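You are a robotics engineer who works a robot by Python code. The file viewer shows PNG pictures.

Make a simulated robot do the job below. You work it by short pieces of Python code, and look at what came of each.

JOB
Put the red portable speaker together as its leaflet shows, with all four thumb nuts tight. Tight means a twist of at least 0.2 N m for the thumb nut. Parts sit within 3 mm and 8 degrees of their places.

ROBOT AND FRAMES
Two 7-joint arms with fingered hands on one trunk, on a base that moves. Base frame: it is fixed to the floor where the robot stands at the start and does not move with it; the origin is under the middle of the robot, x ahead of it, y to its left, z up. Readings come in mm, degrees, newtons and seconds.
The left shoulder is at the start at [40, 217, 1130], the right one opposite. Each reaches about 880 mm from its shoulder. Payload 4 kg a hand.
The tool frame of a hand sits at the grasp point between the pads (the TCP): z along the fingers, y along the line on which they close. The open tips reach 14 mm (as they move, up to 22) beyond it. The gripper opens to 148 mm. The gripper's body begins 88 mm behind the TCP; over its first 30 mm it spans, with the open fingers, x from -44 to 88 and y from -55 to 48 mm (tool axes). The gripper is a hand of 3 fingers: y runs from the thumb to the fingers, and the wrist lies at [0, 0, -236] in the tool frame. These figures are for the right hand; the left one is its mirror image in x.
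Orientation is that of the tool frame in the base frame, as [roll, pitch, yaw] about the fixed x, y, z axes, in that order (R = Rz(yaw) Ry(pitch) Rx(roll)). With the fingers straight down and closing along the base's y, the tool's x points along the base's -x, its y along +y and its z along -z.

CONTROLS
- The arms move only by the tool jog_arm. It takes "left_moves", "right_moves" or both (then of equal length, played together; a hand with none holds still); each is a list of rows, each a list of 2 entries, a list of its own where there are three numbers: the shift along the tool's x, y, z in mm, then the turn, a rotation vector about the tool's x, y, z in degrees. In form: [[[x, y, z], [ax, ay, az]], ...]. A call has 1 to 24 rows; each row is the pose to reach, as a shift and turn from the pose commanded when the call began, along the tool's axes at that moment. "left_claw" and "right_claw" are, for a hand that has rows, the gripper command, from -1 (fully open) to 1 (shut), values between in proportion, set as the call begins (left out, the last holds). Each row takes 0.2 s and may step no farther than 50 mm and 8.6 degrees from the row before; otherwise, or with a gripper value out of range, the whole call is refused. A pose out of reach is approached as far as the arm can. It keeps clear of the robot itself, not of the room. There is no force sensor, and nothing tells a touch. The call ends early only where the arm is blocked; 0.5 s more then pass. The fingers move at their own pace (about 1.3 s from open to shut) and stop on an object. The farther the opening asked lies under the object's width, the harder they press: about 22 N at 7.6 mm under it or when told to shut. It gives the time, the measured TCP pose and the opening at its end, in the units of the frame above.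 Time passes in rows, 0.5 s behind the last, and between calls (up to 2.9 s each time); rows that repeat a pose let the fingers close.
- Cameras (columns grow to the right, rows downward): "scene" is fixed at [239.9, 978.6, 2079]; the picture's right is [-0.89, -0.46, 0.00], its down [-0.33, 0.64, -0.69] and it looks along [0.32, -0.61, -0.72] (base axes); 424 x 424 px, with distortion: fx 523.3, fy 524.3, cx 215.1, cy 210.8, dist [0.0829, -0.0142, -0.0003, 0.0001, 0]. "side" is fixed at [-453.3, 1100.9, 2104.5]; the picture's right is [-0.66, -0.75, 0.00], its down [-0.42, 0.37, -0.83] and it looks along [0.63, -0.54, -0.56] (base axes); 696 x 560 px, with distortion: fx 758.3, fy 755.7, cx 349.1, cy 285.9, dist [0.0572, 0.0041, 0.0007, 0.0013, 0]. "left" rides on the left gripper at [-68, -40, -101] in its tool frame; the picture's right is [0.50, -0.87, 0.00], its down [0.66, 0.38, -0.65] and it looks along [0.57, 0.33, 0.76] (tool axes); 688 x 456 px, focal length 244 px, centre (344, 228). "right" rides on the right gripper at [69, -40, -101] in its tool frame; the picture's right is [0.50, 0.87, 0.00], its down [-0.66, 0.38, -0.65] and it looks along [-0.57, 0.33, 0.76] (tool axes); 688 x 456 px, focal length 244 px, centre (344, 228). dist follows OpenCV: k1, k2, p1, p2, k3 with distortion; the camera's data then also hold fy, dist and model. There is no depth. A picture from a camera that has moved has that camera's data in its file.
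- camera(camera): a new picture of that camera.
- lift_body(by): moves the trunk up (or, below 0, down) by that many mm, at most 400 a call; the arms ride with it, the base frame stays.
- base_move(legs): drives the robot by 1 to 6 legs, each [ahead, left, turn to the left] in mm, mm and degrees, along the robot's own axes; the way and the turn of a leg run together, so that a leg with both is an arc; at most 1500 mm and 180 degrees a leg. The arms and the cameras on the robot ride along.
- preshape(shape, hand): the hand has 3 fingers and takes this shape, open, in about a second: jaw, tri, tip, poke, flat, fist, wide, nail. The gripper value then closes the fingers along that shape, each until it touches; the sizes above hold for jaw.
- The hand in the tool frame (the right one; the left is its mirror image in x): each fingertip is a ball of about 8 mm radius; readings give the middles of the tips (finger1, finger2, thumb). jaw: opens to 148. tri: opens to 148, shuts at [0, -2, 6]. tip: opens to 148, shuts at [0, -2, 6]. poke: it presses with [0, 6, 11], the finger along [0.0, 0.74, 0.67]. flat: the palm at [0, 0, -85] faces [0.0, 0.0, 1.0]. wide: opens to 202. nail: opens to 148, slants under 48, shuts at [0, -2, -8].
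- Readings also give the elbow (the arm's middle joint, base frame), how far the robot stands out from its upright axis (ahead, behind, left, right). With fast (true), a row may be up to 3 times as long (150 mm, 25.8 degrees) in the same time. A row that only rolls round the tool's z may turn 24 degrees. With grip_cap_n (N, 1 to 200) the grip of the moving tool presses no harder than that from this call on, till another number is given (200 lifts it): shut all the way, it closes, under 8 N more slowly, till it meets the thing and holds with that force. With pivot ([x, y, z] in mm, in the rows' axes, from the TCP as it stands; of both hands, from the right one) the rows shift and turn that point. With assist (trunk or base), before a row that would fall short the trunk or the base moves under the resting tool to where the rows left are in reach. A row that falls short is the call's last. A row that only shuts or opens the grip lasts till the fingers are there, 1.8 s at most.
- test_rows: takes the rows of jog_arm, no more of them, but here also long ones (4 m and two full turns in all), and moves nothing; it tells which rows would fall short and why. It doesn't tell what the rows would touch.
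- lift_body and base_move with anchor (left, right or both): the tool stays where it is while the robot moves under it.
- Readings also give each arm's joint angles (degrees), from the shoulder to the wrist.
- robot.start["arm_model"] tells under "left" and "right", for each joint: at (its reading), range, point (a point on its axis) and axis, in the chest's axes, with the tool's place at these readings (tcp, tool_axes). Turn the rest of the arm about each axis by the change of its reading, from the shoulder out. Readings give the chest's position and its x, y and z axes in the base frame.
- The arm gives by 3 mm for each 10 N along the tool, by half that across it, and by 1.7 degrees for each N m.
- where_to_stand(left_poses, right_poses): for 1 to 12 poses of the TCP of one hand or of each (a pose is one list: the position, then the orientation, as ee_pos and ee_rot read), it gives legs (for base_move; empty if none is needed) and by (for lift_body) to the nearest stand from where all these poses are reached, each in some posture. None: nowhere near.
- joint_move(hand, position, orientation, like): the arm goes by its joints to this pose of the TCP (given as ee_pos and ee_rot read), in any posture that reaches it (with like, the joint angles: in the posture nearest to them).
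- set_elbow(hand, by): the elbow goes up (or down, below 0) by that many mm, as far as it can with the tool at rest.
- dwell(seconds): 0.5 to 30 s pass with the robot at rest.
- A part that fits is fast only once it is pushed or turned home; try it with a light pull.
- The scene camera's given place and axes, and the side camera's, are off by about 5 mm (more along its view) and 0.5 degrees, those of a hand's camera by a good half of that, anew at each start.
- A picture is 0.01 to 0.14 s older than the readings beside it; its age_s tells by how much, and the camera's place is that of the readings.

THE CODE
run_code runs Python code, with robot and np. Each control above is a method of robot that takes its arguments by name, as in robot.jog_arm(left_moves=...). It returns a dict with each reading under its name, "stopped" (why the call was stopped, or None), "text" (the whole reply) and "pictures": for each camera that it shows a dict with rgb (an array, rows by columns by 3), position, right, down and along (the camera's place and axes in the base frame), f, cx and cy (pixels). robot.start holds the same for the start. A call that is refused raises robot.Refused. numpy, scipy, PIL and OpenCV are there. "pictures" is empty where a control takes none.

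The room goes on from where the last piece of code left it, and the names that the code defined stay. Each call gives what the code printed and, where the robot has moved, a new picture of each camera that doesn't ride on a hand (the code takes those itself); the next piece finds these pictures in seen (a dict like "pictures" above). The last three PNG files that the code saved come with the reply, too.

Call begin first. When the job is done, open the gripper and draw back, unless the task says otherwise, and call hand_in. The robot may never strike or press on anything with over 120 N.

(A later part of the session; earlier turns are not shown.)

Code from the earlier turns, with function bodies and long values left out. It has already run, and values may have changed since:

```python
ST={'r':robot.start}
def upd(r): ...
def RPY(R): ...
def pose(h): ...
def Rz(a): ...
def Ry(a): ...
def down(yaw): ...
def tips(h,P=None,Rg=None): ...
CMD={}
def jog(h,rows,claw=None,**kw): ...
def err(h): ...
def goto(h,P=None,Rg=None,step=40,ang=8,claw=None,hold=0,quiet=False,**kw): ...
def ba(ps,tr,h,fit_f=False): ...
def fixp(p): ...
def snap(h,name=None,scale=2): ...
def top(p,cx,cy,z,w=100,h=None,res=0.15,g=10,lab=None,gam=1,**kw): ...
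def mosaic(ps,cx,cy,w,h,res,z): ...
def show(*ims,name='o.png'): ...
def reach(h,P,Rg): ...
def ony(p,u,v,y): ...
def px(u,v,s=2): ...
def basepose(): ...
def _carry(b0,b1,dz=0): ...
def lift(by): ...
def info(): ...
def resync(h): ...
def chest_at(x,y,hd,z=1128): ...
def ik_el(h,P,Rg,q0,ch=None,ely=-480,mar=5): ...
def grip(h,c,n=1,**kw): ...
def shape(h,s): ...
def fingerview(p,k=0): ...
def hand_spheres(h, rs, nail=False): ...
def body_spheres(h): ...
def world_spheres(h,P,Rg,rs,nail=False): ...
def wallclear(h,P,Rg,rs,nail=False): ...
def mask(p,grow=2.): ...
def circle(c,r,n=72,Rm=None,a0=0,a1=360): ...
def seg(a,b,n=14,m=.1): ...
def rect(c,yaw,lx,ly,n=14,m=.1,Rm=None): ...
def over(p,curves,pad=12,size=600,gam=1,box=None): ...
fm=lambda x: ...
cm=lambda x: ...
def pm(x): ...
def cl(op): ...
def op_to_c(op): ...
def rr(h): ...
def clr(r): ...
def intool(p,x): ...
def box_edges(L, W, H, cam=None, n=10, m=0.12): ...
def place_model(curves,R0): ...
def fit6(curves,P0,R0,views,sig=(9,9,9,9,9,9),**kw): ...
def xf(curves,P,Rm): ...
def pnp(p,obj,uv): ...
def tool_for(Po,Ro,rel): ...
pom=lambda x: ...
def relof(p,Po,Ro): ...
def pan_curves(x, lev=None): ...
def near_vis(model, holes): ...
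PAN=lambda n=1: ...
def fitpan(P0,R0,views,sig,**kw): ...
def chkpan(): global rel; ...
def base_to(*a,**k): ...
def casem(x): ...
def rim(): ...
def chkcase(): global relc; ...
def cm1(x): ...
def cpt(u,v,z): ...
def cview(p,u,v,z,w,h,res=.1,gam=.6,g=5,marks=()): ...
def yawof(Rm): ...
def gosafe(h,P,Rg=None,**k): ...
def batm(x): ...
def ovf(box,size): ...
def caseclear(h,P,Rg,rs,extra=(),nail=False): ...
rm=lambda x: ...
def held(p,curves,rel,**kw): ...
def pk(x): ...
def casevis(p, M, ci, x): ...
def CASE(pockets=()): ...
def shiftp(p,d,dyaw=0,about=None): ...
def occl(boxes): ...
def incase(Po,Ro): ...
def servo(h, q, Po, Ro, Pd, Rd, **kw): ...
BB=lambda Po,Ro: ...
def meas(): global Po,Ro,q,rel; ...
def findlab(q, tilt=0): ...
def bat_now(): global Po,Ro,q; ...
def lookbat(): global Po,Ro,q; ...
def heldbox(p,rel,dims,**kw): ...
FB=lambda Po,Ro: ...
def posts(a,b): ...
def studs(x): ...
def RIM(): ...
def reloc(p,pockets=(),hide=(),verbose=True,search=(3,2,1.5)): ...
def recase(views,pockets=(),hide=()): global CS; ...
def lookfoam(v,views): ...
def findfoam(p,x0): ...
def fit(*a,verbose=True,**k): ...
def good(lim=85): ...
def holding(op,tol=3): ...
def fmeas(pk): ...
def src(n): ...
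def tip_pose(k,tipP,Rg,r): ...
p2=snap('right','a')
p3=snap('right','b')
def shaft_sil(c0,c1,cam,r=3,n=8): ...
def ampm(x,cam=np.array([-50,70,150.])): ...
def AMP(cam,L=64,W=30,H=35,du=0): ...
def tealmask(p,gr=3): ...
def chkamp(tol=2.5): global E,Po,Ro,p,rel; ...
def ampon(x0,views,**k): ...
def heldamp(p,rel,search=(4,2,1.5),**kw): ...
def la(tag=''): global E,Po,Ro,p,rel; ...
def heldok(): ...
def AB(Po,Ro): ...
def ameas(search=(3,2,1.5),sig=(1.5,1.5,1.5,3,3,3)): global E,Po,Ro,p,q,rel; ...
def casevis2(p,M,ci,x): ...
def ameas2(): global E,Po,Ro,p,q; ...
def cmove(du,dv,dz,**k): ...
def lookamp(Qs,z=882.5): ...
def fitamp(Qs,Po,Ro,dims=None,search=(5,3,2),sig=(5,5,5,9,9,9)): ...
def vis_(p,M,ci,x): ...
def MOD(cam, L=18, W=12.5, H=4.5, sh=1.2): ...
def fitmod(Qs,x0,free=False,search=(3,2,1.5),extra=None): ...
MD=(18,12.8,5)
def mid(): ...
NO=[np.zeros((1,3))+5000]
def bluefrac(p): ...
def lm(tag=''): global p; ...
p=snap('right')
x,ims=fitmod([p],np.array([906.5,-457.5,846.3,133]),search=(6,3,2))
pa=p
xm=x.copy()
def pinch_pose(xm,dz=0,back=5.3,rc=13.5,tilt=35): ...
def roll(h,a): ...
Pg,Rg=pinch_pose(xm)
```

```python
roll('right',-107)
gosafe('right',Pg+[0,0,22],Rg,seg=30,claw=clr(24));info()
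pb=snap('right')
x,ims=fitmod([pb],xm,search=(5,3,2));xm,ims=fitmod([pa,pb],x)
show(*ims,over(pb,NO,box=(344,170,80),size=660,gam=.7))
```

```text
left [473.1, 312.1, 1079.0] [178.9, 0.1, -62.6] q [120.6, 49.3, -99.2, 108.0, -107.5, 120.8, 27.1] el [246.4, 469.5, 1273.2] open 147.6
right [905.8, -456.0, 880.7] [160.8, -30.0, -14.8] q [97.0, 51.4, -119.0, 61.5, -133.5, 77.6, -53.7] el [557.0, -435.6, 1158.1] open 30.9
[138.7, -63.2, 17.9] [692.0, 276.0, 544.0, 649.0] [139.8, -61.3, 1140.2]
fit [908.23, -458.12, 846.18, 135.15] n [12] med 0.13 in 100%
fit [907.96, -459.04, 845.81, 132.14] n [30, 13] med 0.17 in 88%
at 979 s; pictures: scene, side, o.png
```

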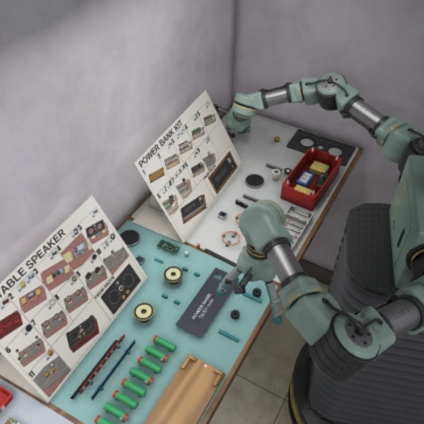

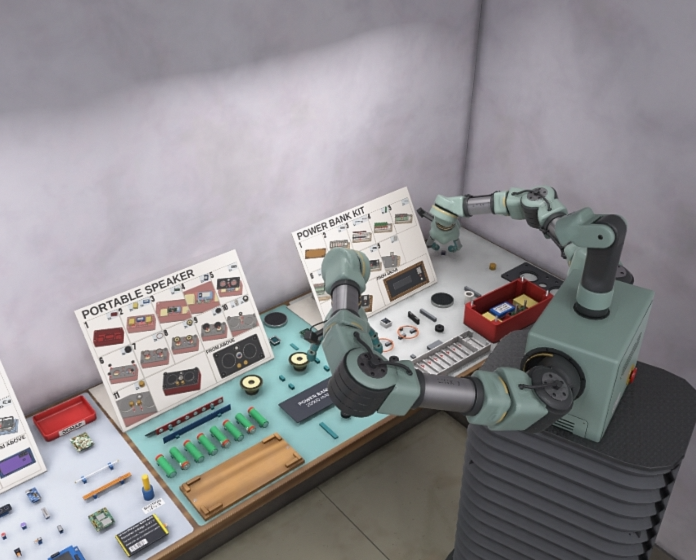

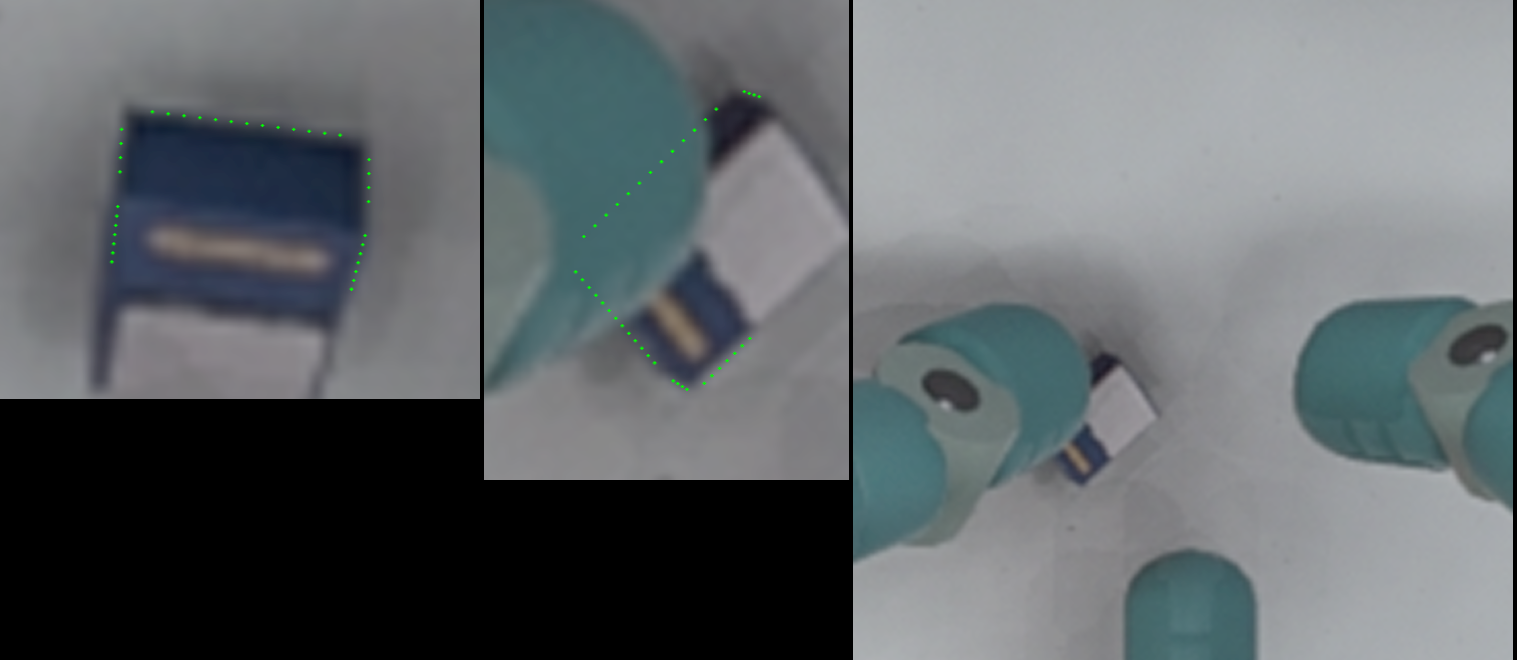

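```python
goto('right',Pg+Rz(132)@[10,-8,20],claw=clr(30));grip('right',clr(30))
pc=snap('right')
def MOD(cam,L=18,W=12.6,H=5,sl=10.3,sw=10.5,so=-3.1,sh=1.3):
    c=[];cs=[(1,1),(-1,1),(-1,-1),(1,-1)]
    K=lambda a,b,z:np.array([a*L/2,b*W/2,z]);vx=lambda a:cam[0]*a>L/2;vy=lambda b:cam[1]*b>W/2
    for i in range(4):
        a,b=cs[i],cs[(i+1)%4];f=vy(a[1]) if a[1]==b[1] else vx(a[0])
        if f: c.append(seg(K(*a,-H),K(*b,-H),12,.12))
        elif a[1]==b[1]: c.append(seg([L/2-1,a[1]*W/2,0],[3.5,a[1]*W/2,0],6,.02))
        elif a[0]>0: c.append(seg(K(*a,0),K(*b,0),12,.12))
        if vx(a[0])!=vy(a[1]) and (abs(cam[0])>25 or abs(cam[1])>25): c.append(seg(K(*a,0),K(*a,-H),3,.25))
        S=lambda a,b:np.array([so+a*sl/2,b*sw/2,sh])
        if f or (a[0]==b[0]==1): c.append(seg(S(*a),S(*b),10,.12))
        elif np.hypot(*cam[:2])/cam[2]>.3: c.append(seg(S(*a),S(*b),6,.2))
    return c
def fitmod(Qs,x0,free=False,search=(3,2,1.5)):
    for q in Qs: tealmask(q)
    cams=[Rz(-x0[3])@(q['position']-x0[:3]) for q in Qs];ids=np.concatenate([[k]*len(MOD(c)) for k,c in enumerate(cams)])
    vis=lambda p,M,ci,x:ids[ci]==[i for i,q in enumerate(Qs) if q is p][0]
    m=lambda x:xf(sum([MOD(c,*(x[4:] if free else MD)) for c in cams],[]),x[:3],Rz(x[3]))
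    x=fit(m,list(x0[:4])+(list(MD) if free else []),Qs,sig=[5,5,1,15]+([1,1,1,2,2,2,1] if free else []),search=search,vis=vis,thr=6)
    return x,[over(q,xf(MOD(c,*(x[4:] if free else MD)),x[:3],Rz(x[3])),size=480,gam=.7,pad=6) for q,c in zip(Qs,cams)]
MD=(18,12.6,5,10.3,10.5,-3.1,1.3)
x,ims=fitmod([pc],np.array([908.2,-458.3,846.3,132]),True,search=(3,2,1.5))
x2,im2=fitmod([p2],np.array([965.3,-448.9,846,143]),True,search=(2,1.5))
x3,im3=fitmod([p3],np.array([966,-448.6,846,143]),True,search=(2,1.5))
show(*ims,*im2,*im3)
```

```text
fit [907.79, -458.59, 846.3, 130.4, 17.71, 12.7, 5.27, 10.04, 11.18, -3.08, 1.36] n [68] med 0.05 in 100%
fit [965.07, -448.8, 846.03, 142.99, 18.0, 12.84, 5.16, 10.4, 10.89, -2.84, 1.34] n [67] med 0.04 in 100%
fit [966.02, -448.63, 846.01, 142.91, 17.8, 12.93, 5.14, 10.05, 10.88, -3.08, 1.31] n [54] med 0.04 in 100%
at 980 s; pictures: scene, side, o.png
```

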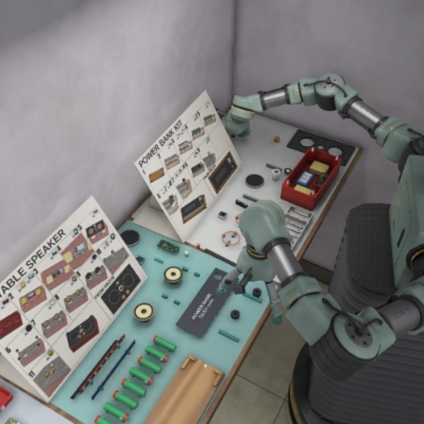

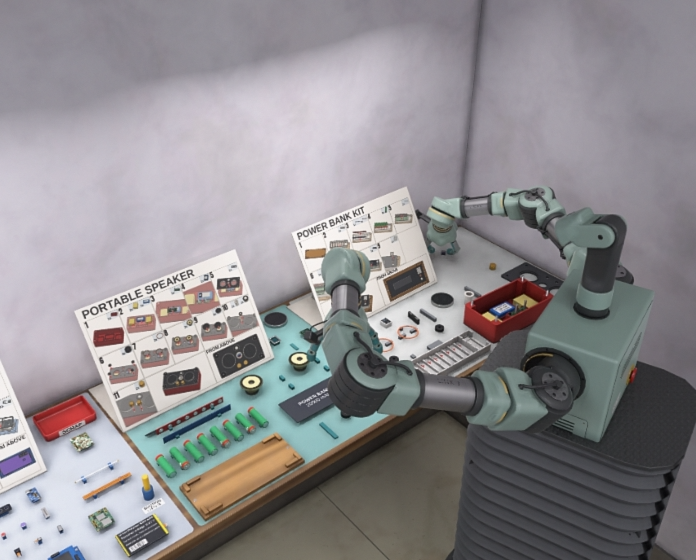

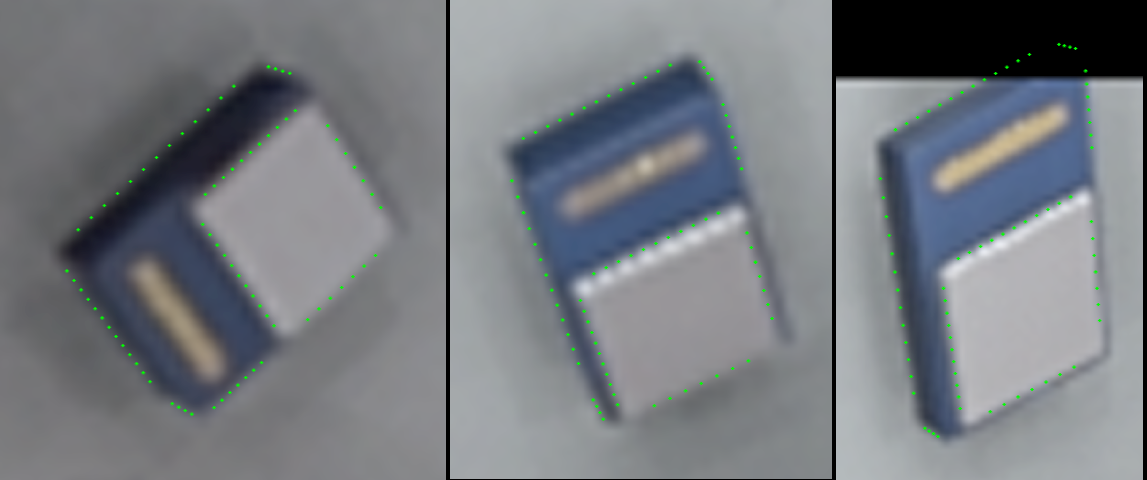

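```python
MD=(17.9,12.8,5.2,10.1,11,-3.05,1.33)
xm=np.array([907.8,-458.6,846.5,130.4]);Rm_=Rz(xm[3])
def mid():
    t=tips('right');return np.round((t[1:]-[xm[0],xm[1],0])@Rm_,1).tolist()
Pg,Rg=pinch_pose(xm,back=5.5)
goto('right',Pg+[0,0,10],Rg,step=8,claw=clr(18));grip('right',clr(18),3,grip_cap_n=20)
for dz in (3,1.5):
    goto('right',Pg+[0,0,dz]);print(dz,err('right')[0],mid())
p5=snap('right');x,ims=fitmod([p5],xm)
show(*ims,over(p5,NO,box=(344,190,42),size=620,gam=.65))
```

```text
3 [-0.8  0.  -0.9] [[7.3, 16.1, 850.6], [8.2, -15.1, 850.7]]
1.5 [-1.3  0.2  0.4] [[7.8, 16.4, 850.3], [8.6, -14.8, 850.5]]
fit [908.23, -458.36, 846.66, 129.33] n [40] med 0.13 in 98%
at 983 s; pictures: scene, side, o.png
```

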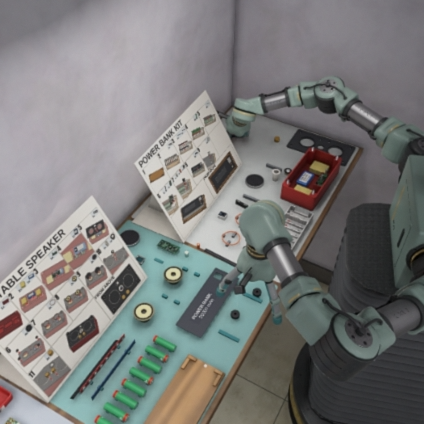

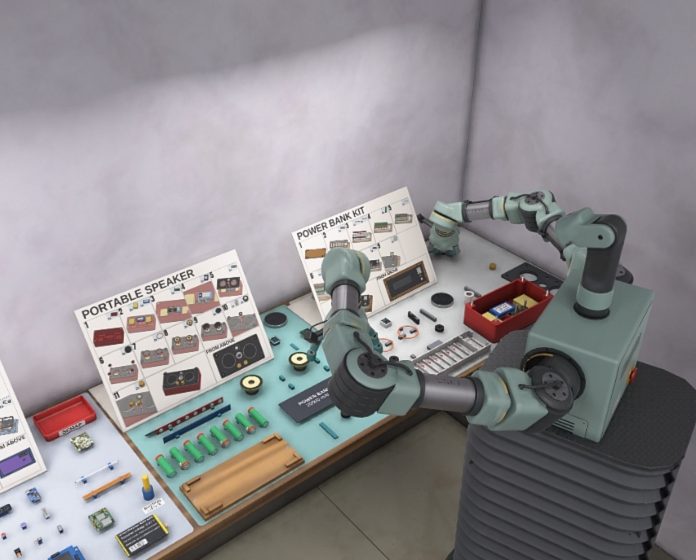

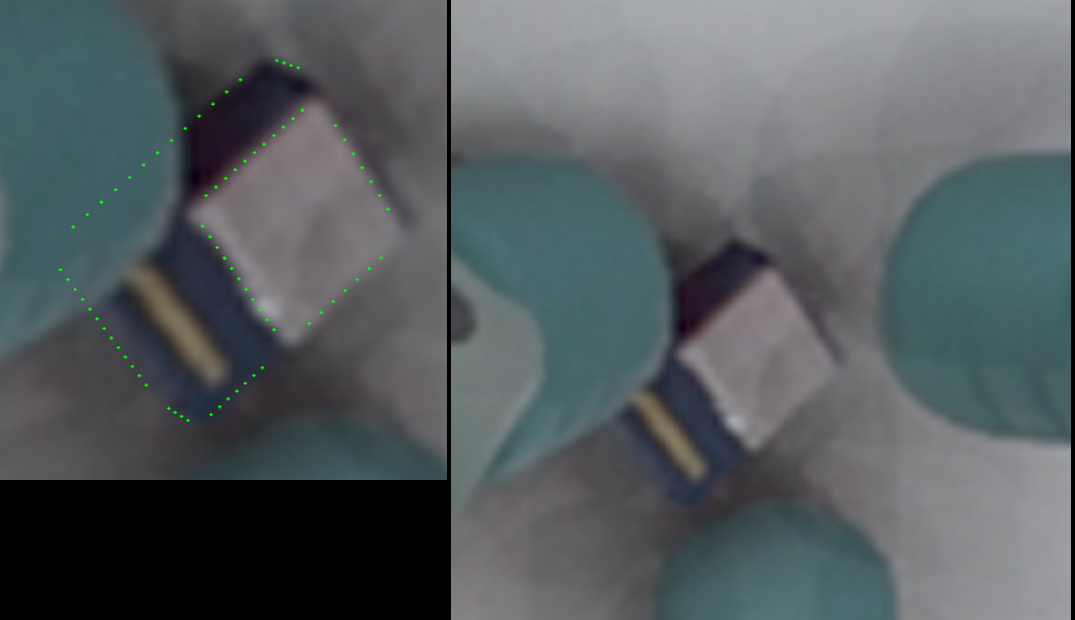

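```python
Pg2=Pg+Rm_@[-.8,-.9,0]
goto('right',Pg2+[0,0,3]);print(mid())
goto('right',Pg2+[0,0,1.5]);print(mid())
grip('right',clr(15.5),2);print(mid(),rr('right')[0])
goto('right',Pg2+[0,0,-0.3]);print(err('right')[0],mid())
p5=snap('right')
grip('right',clr(9.5),5,grip_cap_n=2);print(mid(),err('right')[0],rr('right'))
p6=snap('right')
goto('right',CMD['right'][0]+[0,0,5],step=2.5);print(mid(),rr('right'))
p7=snap('right')
show(*[over(p,NO,box=(344,190,42),size=620,gam=.65) for p in (p5,p6,p7)])
```

```text
[[6.7, 14.9, 850.6], [7.6, -16.2, 850.7]]
[[6.3, 13.2, 849.8], [6.4, -16.6, 850.0]]
[[4.2, 6.2, 855.4], [6.0, -13.4, 853.6]] [ 7.8  9.  12.6]
[1.1 0.1 0.1] [[3.6, 8.0, 853.5], [4.6, -10.8, 852.5]]
[[5.4, 9.8, 852.6], [5.0, -11.2, 852.1]] [0.2 0.5 0.6] (array([11.6, 12.5, 11.3]), array([3.7, 3.6, 4.2]))
[[3.7, 10.7, 855.1], [4.4, -11.2, 854.2]] (array([12.4, 12.8, 12.5]), array([5.2, 5. , 5.4]))
at 989 s; pictures: scene, side, o.png
```

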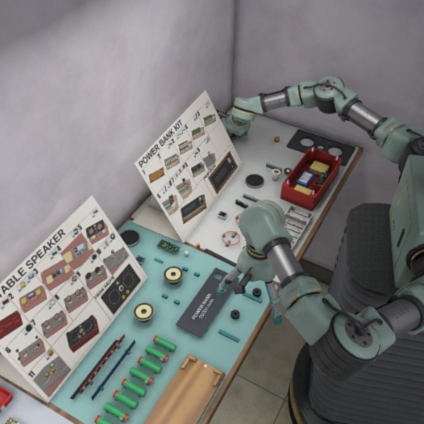

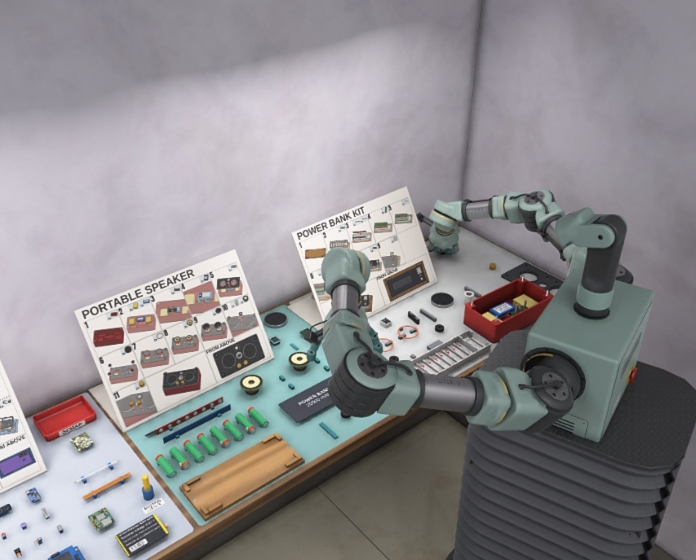

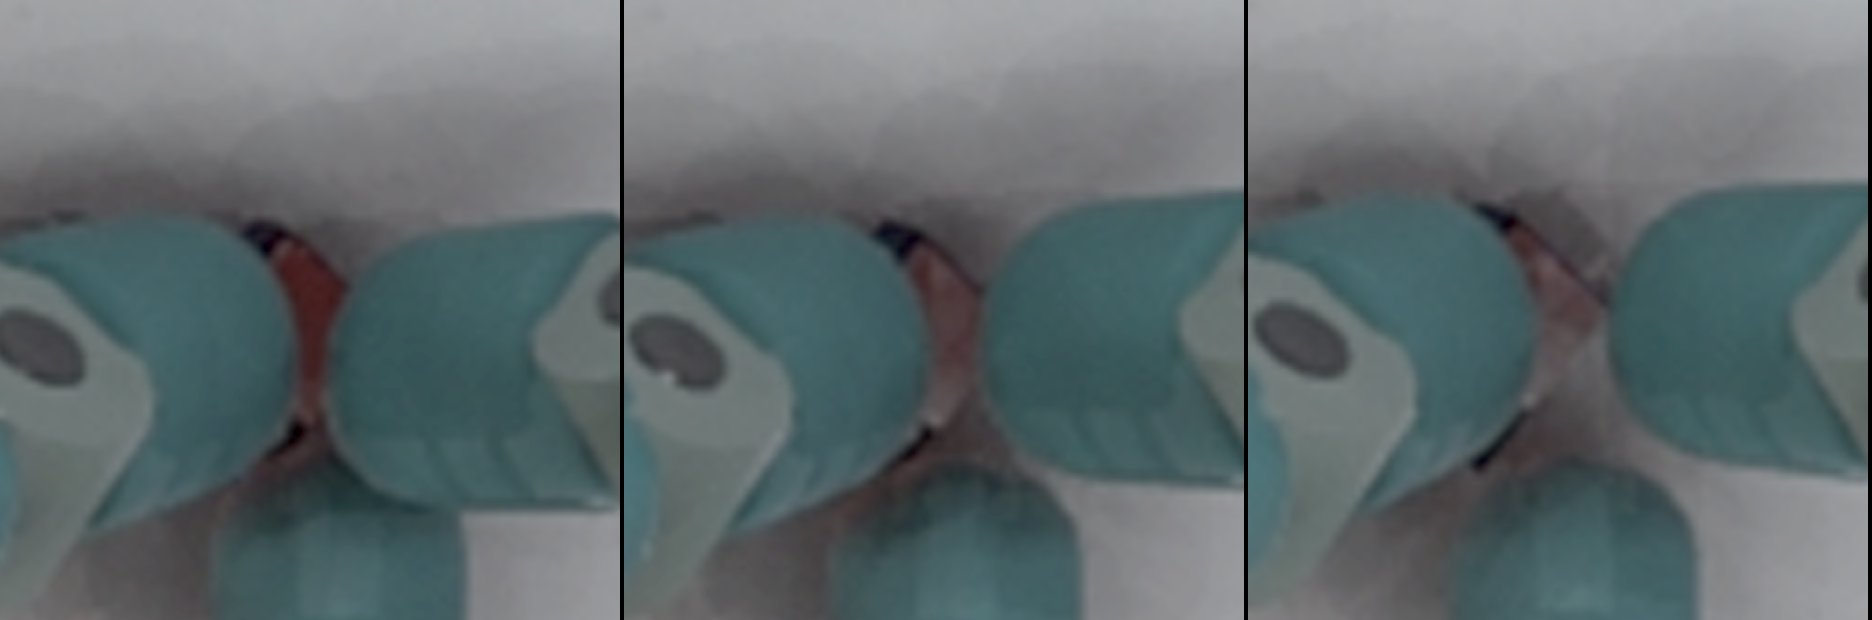

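```python
grip('right',clr(30),3,grip_cap_n=20)
goto('right',Pg+Rz(132)@[10,-8,20])
pc=snap('right');xm,ims=fitmod([pc],xm,search=(8,5,3,2));xm[2]=846.5;Rm_=Rz(xm[3]);show(*ims,over(pc,NO,box=(344,170,80),size=660,gam=.7))
```

```text
fit [911.42, -458.17, 846.36, 141.55] n [68] med 0.09 in 100%
at 991 s; pictures: scene, side, o.png
```

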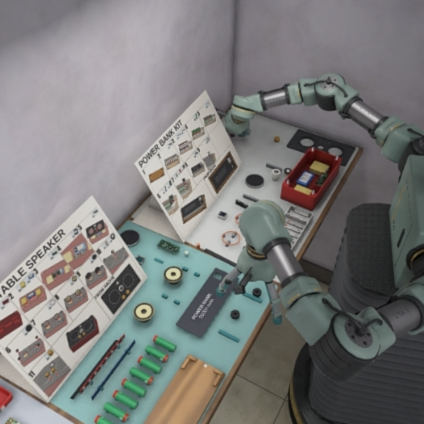

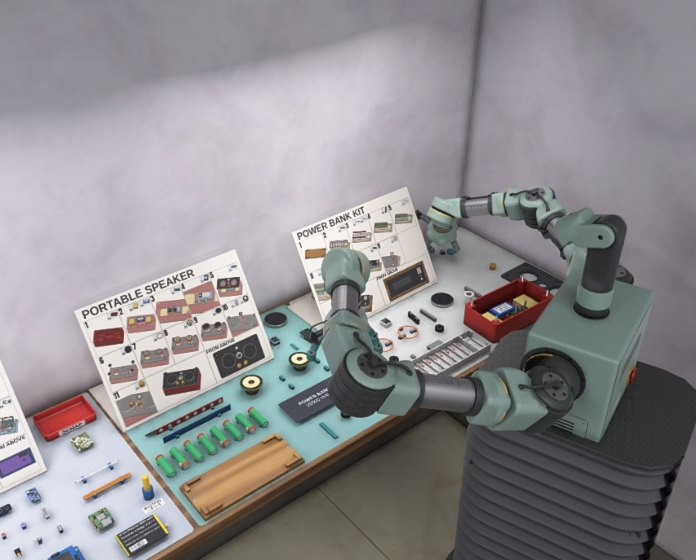

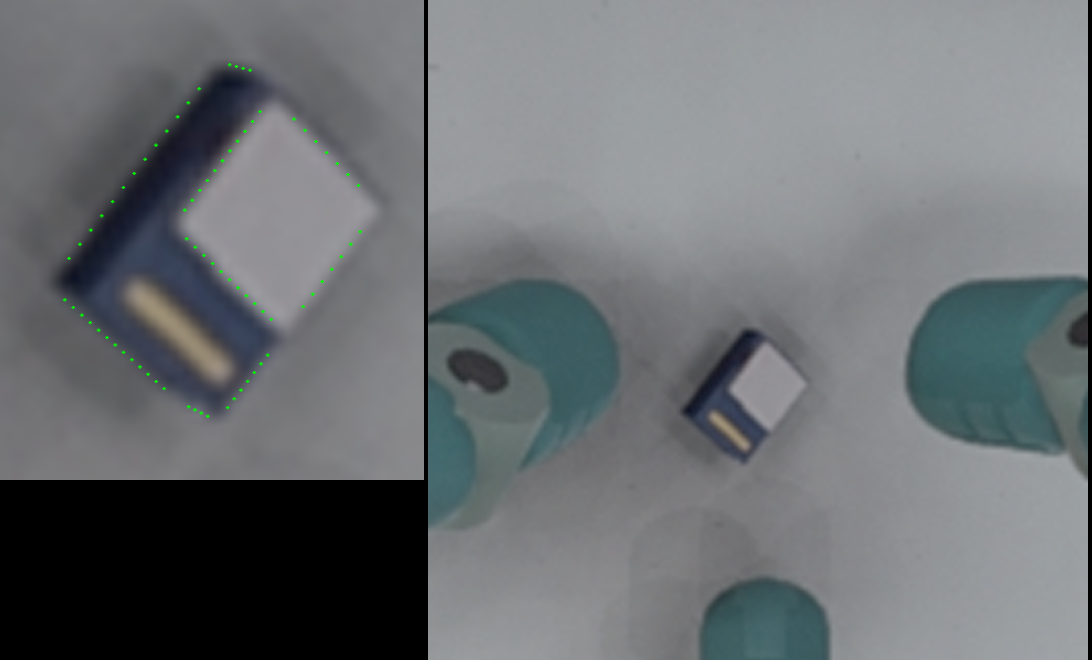

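```python
Pg,Rg=pinch_pose(xm,back=4.8)
goto('right',Pg+[0,0,12],Rg,step=8,claw=clr(17));grip('right',clr(17),3);print(rr('right'))
goto('right',Pg+[0,0,5]);m=np.array(mid());print(m)
p5=snap('right');x,ims=fitmod([p5],xm)
t=(tips('right')[1:]-[x[0],x[1],0])@Rz(x[3]);print(t);d=np.array([6.2-t[:,0].mean(),-t[:,1].mean(),0]);print(d)
Pg2=Pg+Rm_@d
for dz in (2.5,1.3):
    goto('right',Pg2+[0,0,dz]);print(dz,err('right')[0],mid())
p5=snap('right');x,ims=fitmod([p5],xm);print((tips('right')[1:]-[x[0],x[1],0])@Rz(x[3]))
show(*ims,over(p5,NO,box=(344,190,42),size=620,gam=.65))
```

```text
(array([17.2, 16.8, 16.8]), array([6. , 5. , 6.7]))
[[  6.4  13.8 853.5]
 [  4.2 -15.1 853.1]]
fit [911.17, -458.35, 846.31, 144.08] n [29] med 0.11 in 90%
[[  6.9  13.2 853.5]
 [  3.5 -15.5 853.1]]
[1.  1.2 0. ]
2.5 [ 2.5 -0.2  0.5] [[6.3, 13.7, 851.9], [4.2, -15.1, 851.5]]
1.3 [ 0.3 -0.   0. ] [[8.2, 14.9, 850.2], [6.0, -13.9, 849.8]]
fit [911.56, -457.57, 846.49, 141.93] n [29] med 0.08 in 100%
[[  8.   15.4 850.2]
 [  5.7 -13.4 849.8]]
at 995 s; pictures: scene, side, o.png
```

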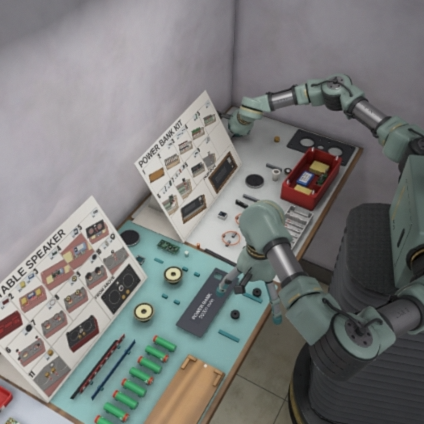

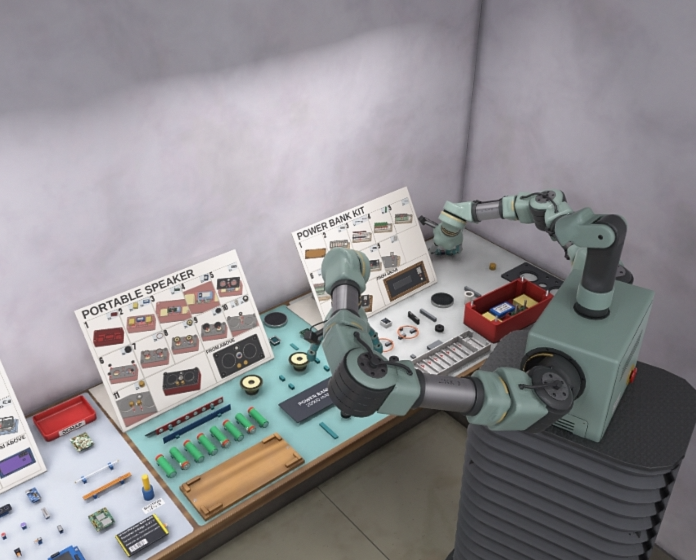

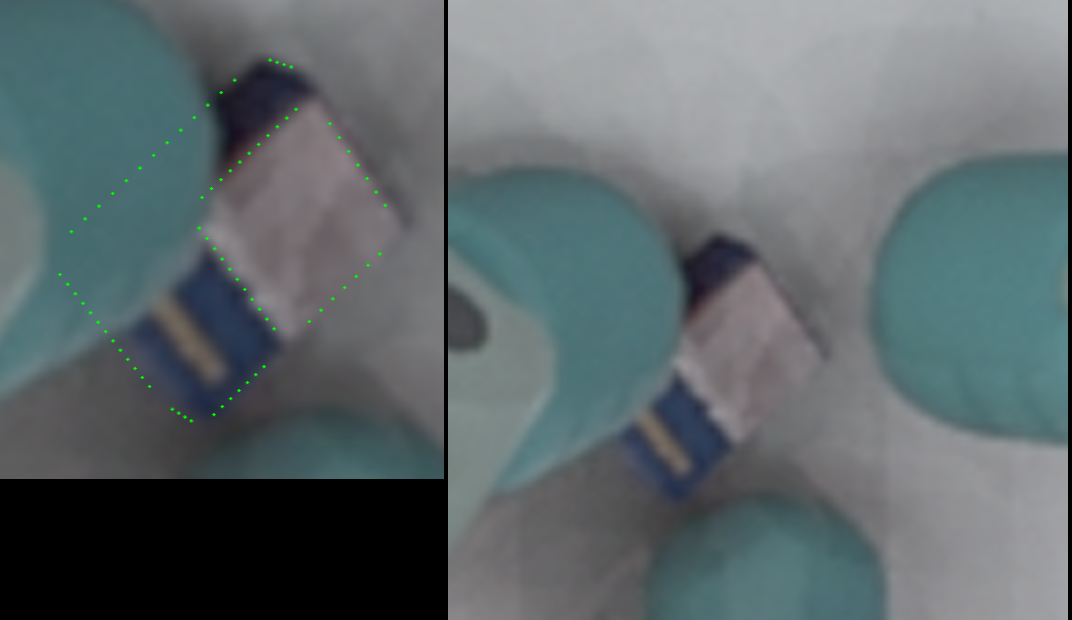

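```python
d=CMD['right'][1].T@np.array([0,0,-1.])
jog('right',[[list(map(float,d*s)),[0,0,0]] for s in (0,.3,.6,.9,1.1,1.1)],clr(11),grip_cap_n=2);print(mid(),err('right')[0],rr('right'))
p6=snap('right')
goto('right',CMD['right'][0]+[0,0,5],step=2.5);print(mid(),rr('right'))
p7=snap('right')
show(*[over(p,NO,box=(344,190,42),size=620,gam=.65) for p in (p5,p6,p7)])
```

```text
[[5.0, 10.1, 853.4], [5.0, -7.4, 852.8]] [-0.3 -0.   1. ] (array([ 7.8,  9.8, 10. ]), array([3.8, 4.4, 5. ]))
[[3.6, 11.1, 856.6], [3.5, -6.4, 856.0]] (array([ 7.8,  9.8, 10. ]), array([3.8, 4.4, 5. ]))
at 997 s; pictures: scene, side, o.png
```

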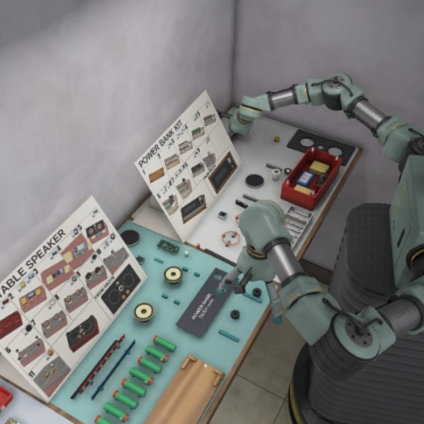

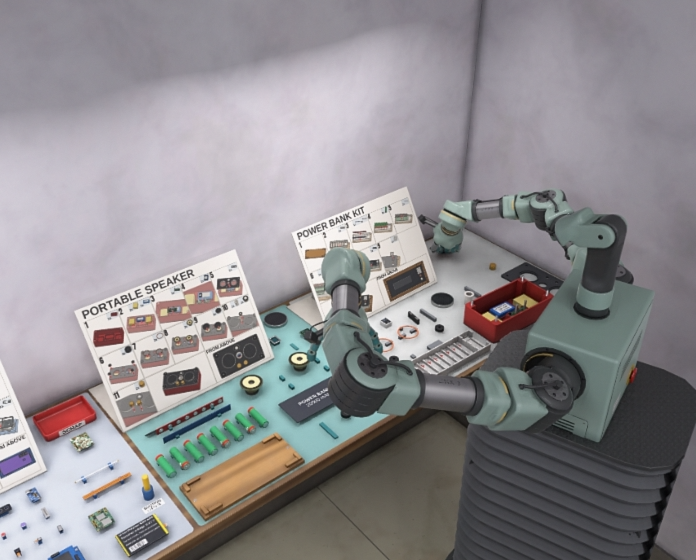

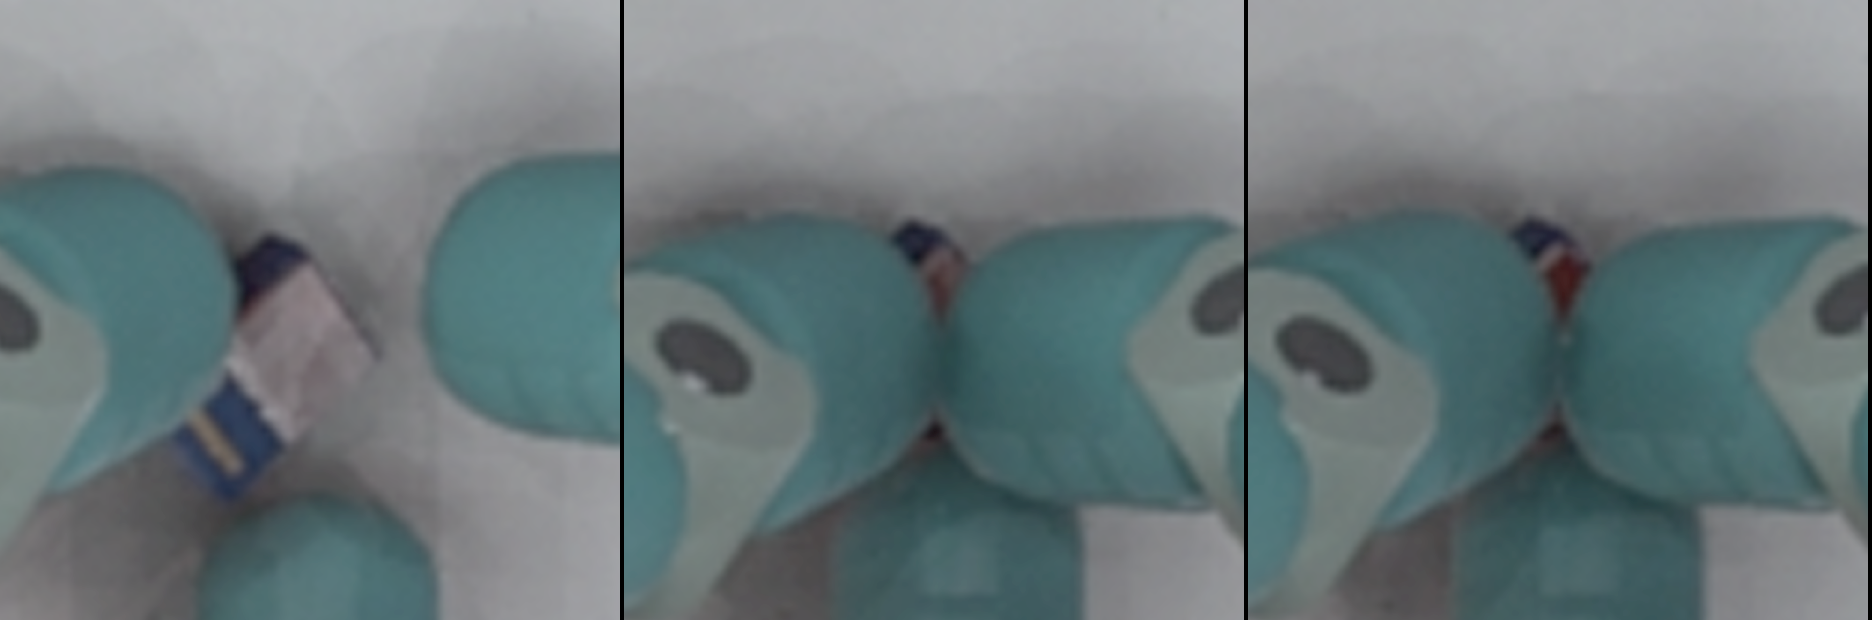

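```python
ims=[]
def lm(tag=''):
    global p
    p=snap('right');print(tag,ST['r']['right_fingertips'],pose('right')[0]);ims.append(over(p,NO,box=(344,190,42),size=480,gam=.65))
upd(robot.dwell(seconds=3));lm('dwell')
P0=CMD['right'][0].copy()
goto('right',P0+[-20,0,0],step=20);lm('x')
goto('right',P0+[-20,15,0],step=15);lm('y')
goto('right',P0+[-40,15,0],Rz(15)@CMD['right'][1],step=15);lm('turn')
show(*ims)
```

```text
dwell [[6.9, 3.6, 3.8], [-8.2, 5.4, 4.4], [0.2, -10.0, 5.0]] [ 908.2 -458.3  863.1]
x [[6.9, 3.6, 3.8], [-8.2, 5.4, 4.4], [0.2, -10.0, 5.0]] [ 888.8 -456.7  863.2]
y [[6.9, 3.6, 3.8], [-8.2, 5.4, 4.4], [0.2, -10.0, 5.0]] [ 888.6 -441.8  862.8]
turn [[6.9, 3.6, 3.8], [-8.2, 5.4, 4.4], [0.2, -10.0, 5.0]] [ 868.1 -441.2  863.2]
at 1003 s; pictures: scene, side, o.png
```

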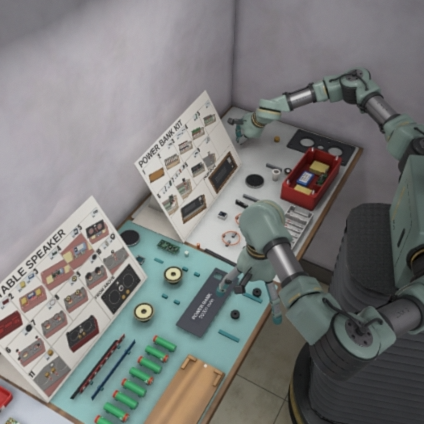

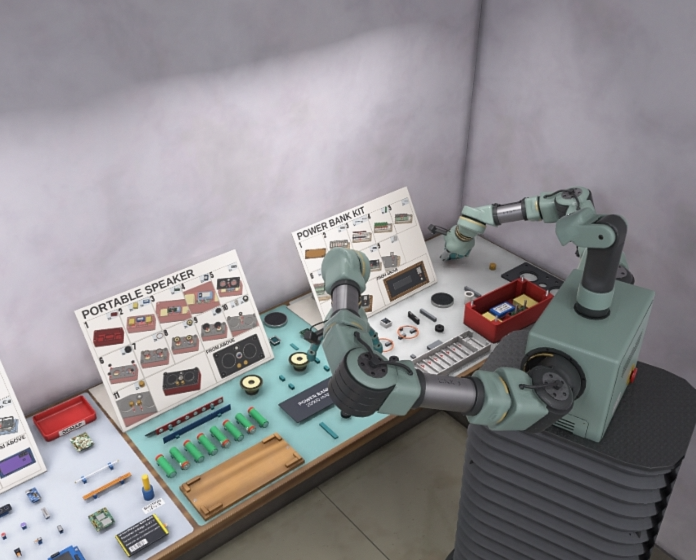

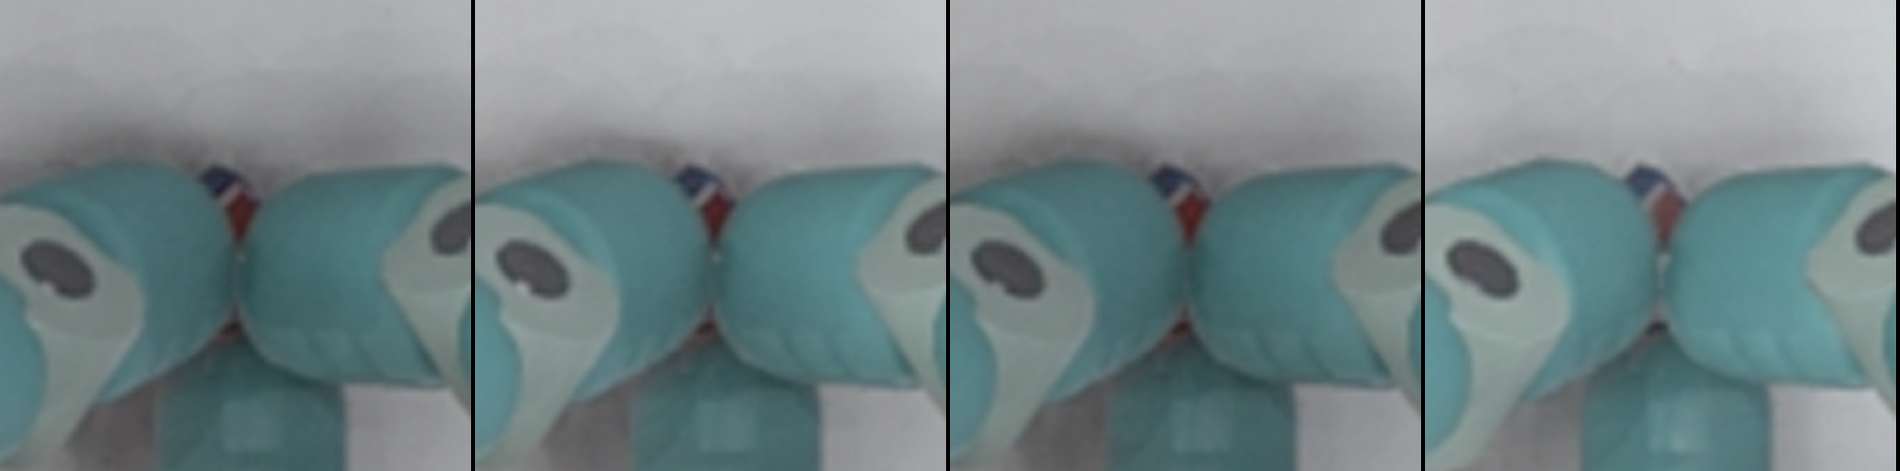

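```python
def base_anch(x,y,hd,anchor='right'):
    b0=basepose();dh=hd-b0[2];l=Rz(-b0[2])@np.array([x-b0[0],y-b0[1],0])
    legs=([[float(l[0]),float(l[1]),0]] if np.linalg.norm(l)>3 else [])+([[0,0,float(dh)]] if abs(dh)>.7 else [])
    r=upd(robot.base_move(legs=legs,anchor=anchor));resync('left');resync('right');print('base',basepose(),r['stopped'],pose('right')[0],r['right_elbow']);return r
def modok():
    im=p['rgb'][176:182,338:344].astype(int);b=float((im[...,2]-im[...,1]>8).mean());print('blue',round(b,2))
    if b<.15: show(*ims[-4:]);raise RuntimeError('module not seen')
ims=[];lm();modok()
goto('right',[850,-438,868],step=8)
base_anch(85,5,10);lm();modok()
gosafe('right',[760,-425,868],Rz(-25)@CMD['right'][1],step=10,ang=4,seg=40);lm();modok();info()
show(*ims)
```

```text
[[6.9, 3.6, 3.8], [-8.2, 5.4, 4.4], [0.2, -10.0, 5.0]] [ 868.1 -441.2  863.2]
blue 0.53
base [82.7  5.   9.6] None [ 849.  -438.6  868.8] [453.2, -415.2, 1140.0]
 [[6.9, 3.6, 3.8], [-8.2, 5.4, 4.4], [0.2, -10.0, 5.0]] [ 849.  -438.6  868.8]
blue 0.53
 [[6.9, 3.6, 3.8], [-8.2, 5.4, 4.4], [0.2, -10.0, 5.0]] [ 760.1 -425.9  866.9]
blue 0.53
left [465.3, 331.1, 1078.5] [179.0, 0.1, -70.4] q [121.2, 49.3, -99.3, 107.7, -107.3, 121.4, 26.6] el [264.0, 521.0, 1266.2] open 147.6
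right [760.1, -425.9, 866.9] [161.0, -29.8, -13.4] q [101.7, 54.8, -123.9, 82.1, -139.6, 78.2, -45.0] el [433.4, -442.7, 1165.6] open 7.6
[82.7, 5.0, 9.6] [663.0, 276.0, 544.0, 575.0] [87.1, 7.2, 1136.8]
at 1013 s; pictures: scene, side, o.png
```

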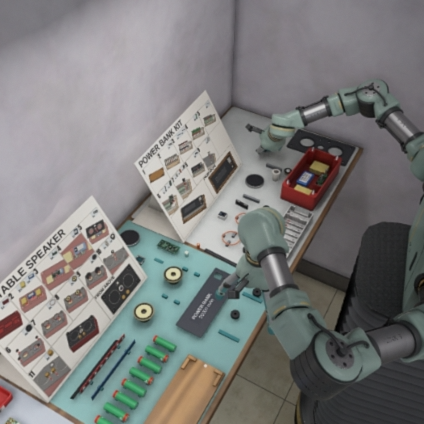

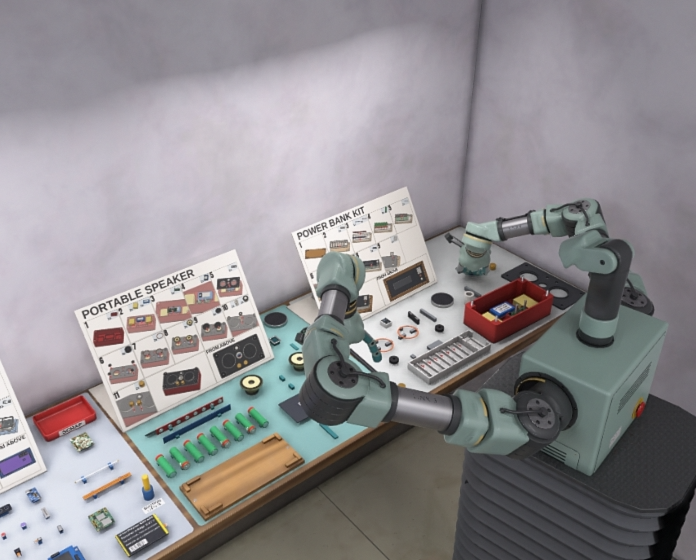

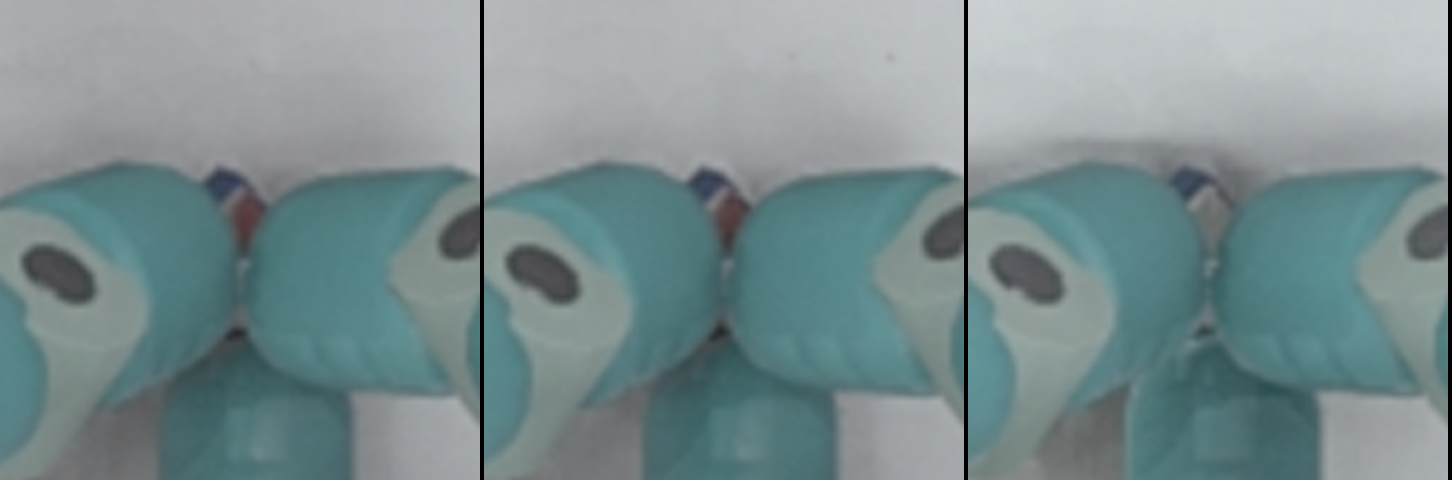

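```python
rel=relof(p6,np.array([911.56,-457.57,848.5])+Rm_@[-1.8,0,0],Rz(141.9));print(rel[0])
def MODall(L=17.9,W=12.8,H=5.2,sl=10.1,sw=11,so=-3.05,sh=1.33):
    return rect([0,0,0],0,L,W,12,.02)+rect([0,0,-H],0,L,W,12,.02)+rect([so,0,sh],0,sl,sw,10,.02)+[seg([a*L/2,b*W/2,0],[a*L/2,b*W/2,-H],4,0) for a in(1,-1) for b in(1,-1)]
P,Rt=p['T'];Po,Ro=P+Rt@rel[0],Rt@rel[1]
show(over(p,NO,box=(344,190,22),size=880,gam=.65),over(p,xf(MODall(),Po,Ro),box=(344,190,22),size=880,gam=.65))
print((np.array(ST['r']['right_fingertips'])-rel[0])@rel[1])
```

```text
[-0.7 -2.1 11.5]
[[-3.3  1.2 11.7]
 [ 6.4 10.2  4.2]
 [ 6.2 -7.3  3.5]]
at 1013 s; pictures: o.png
```

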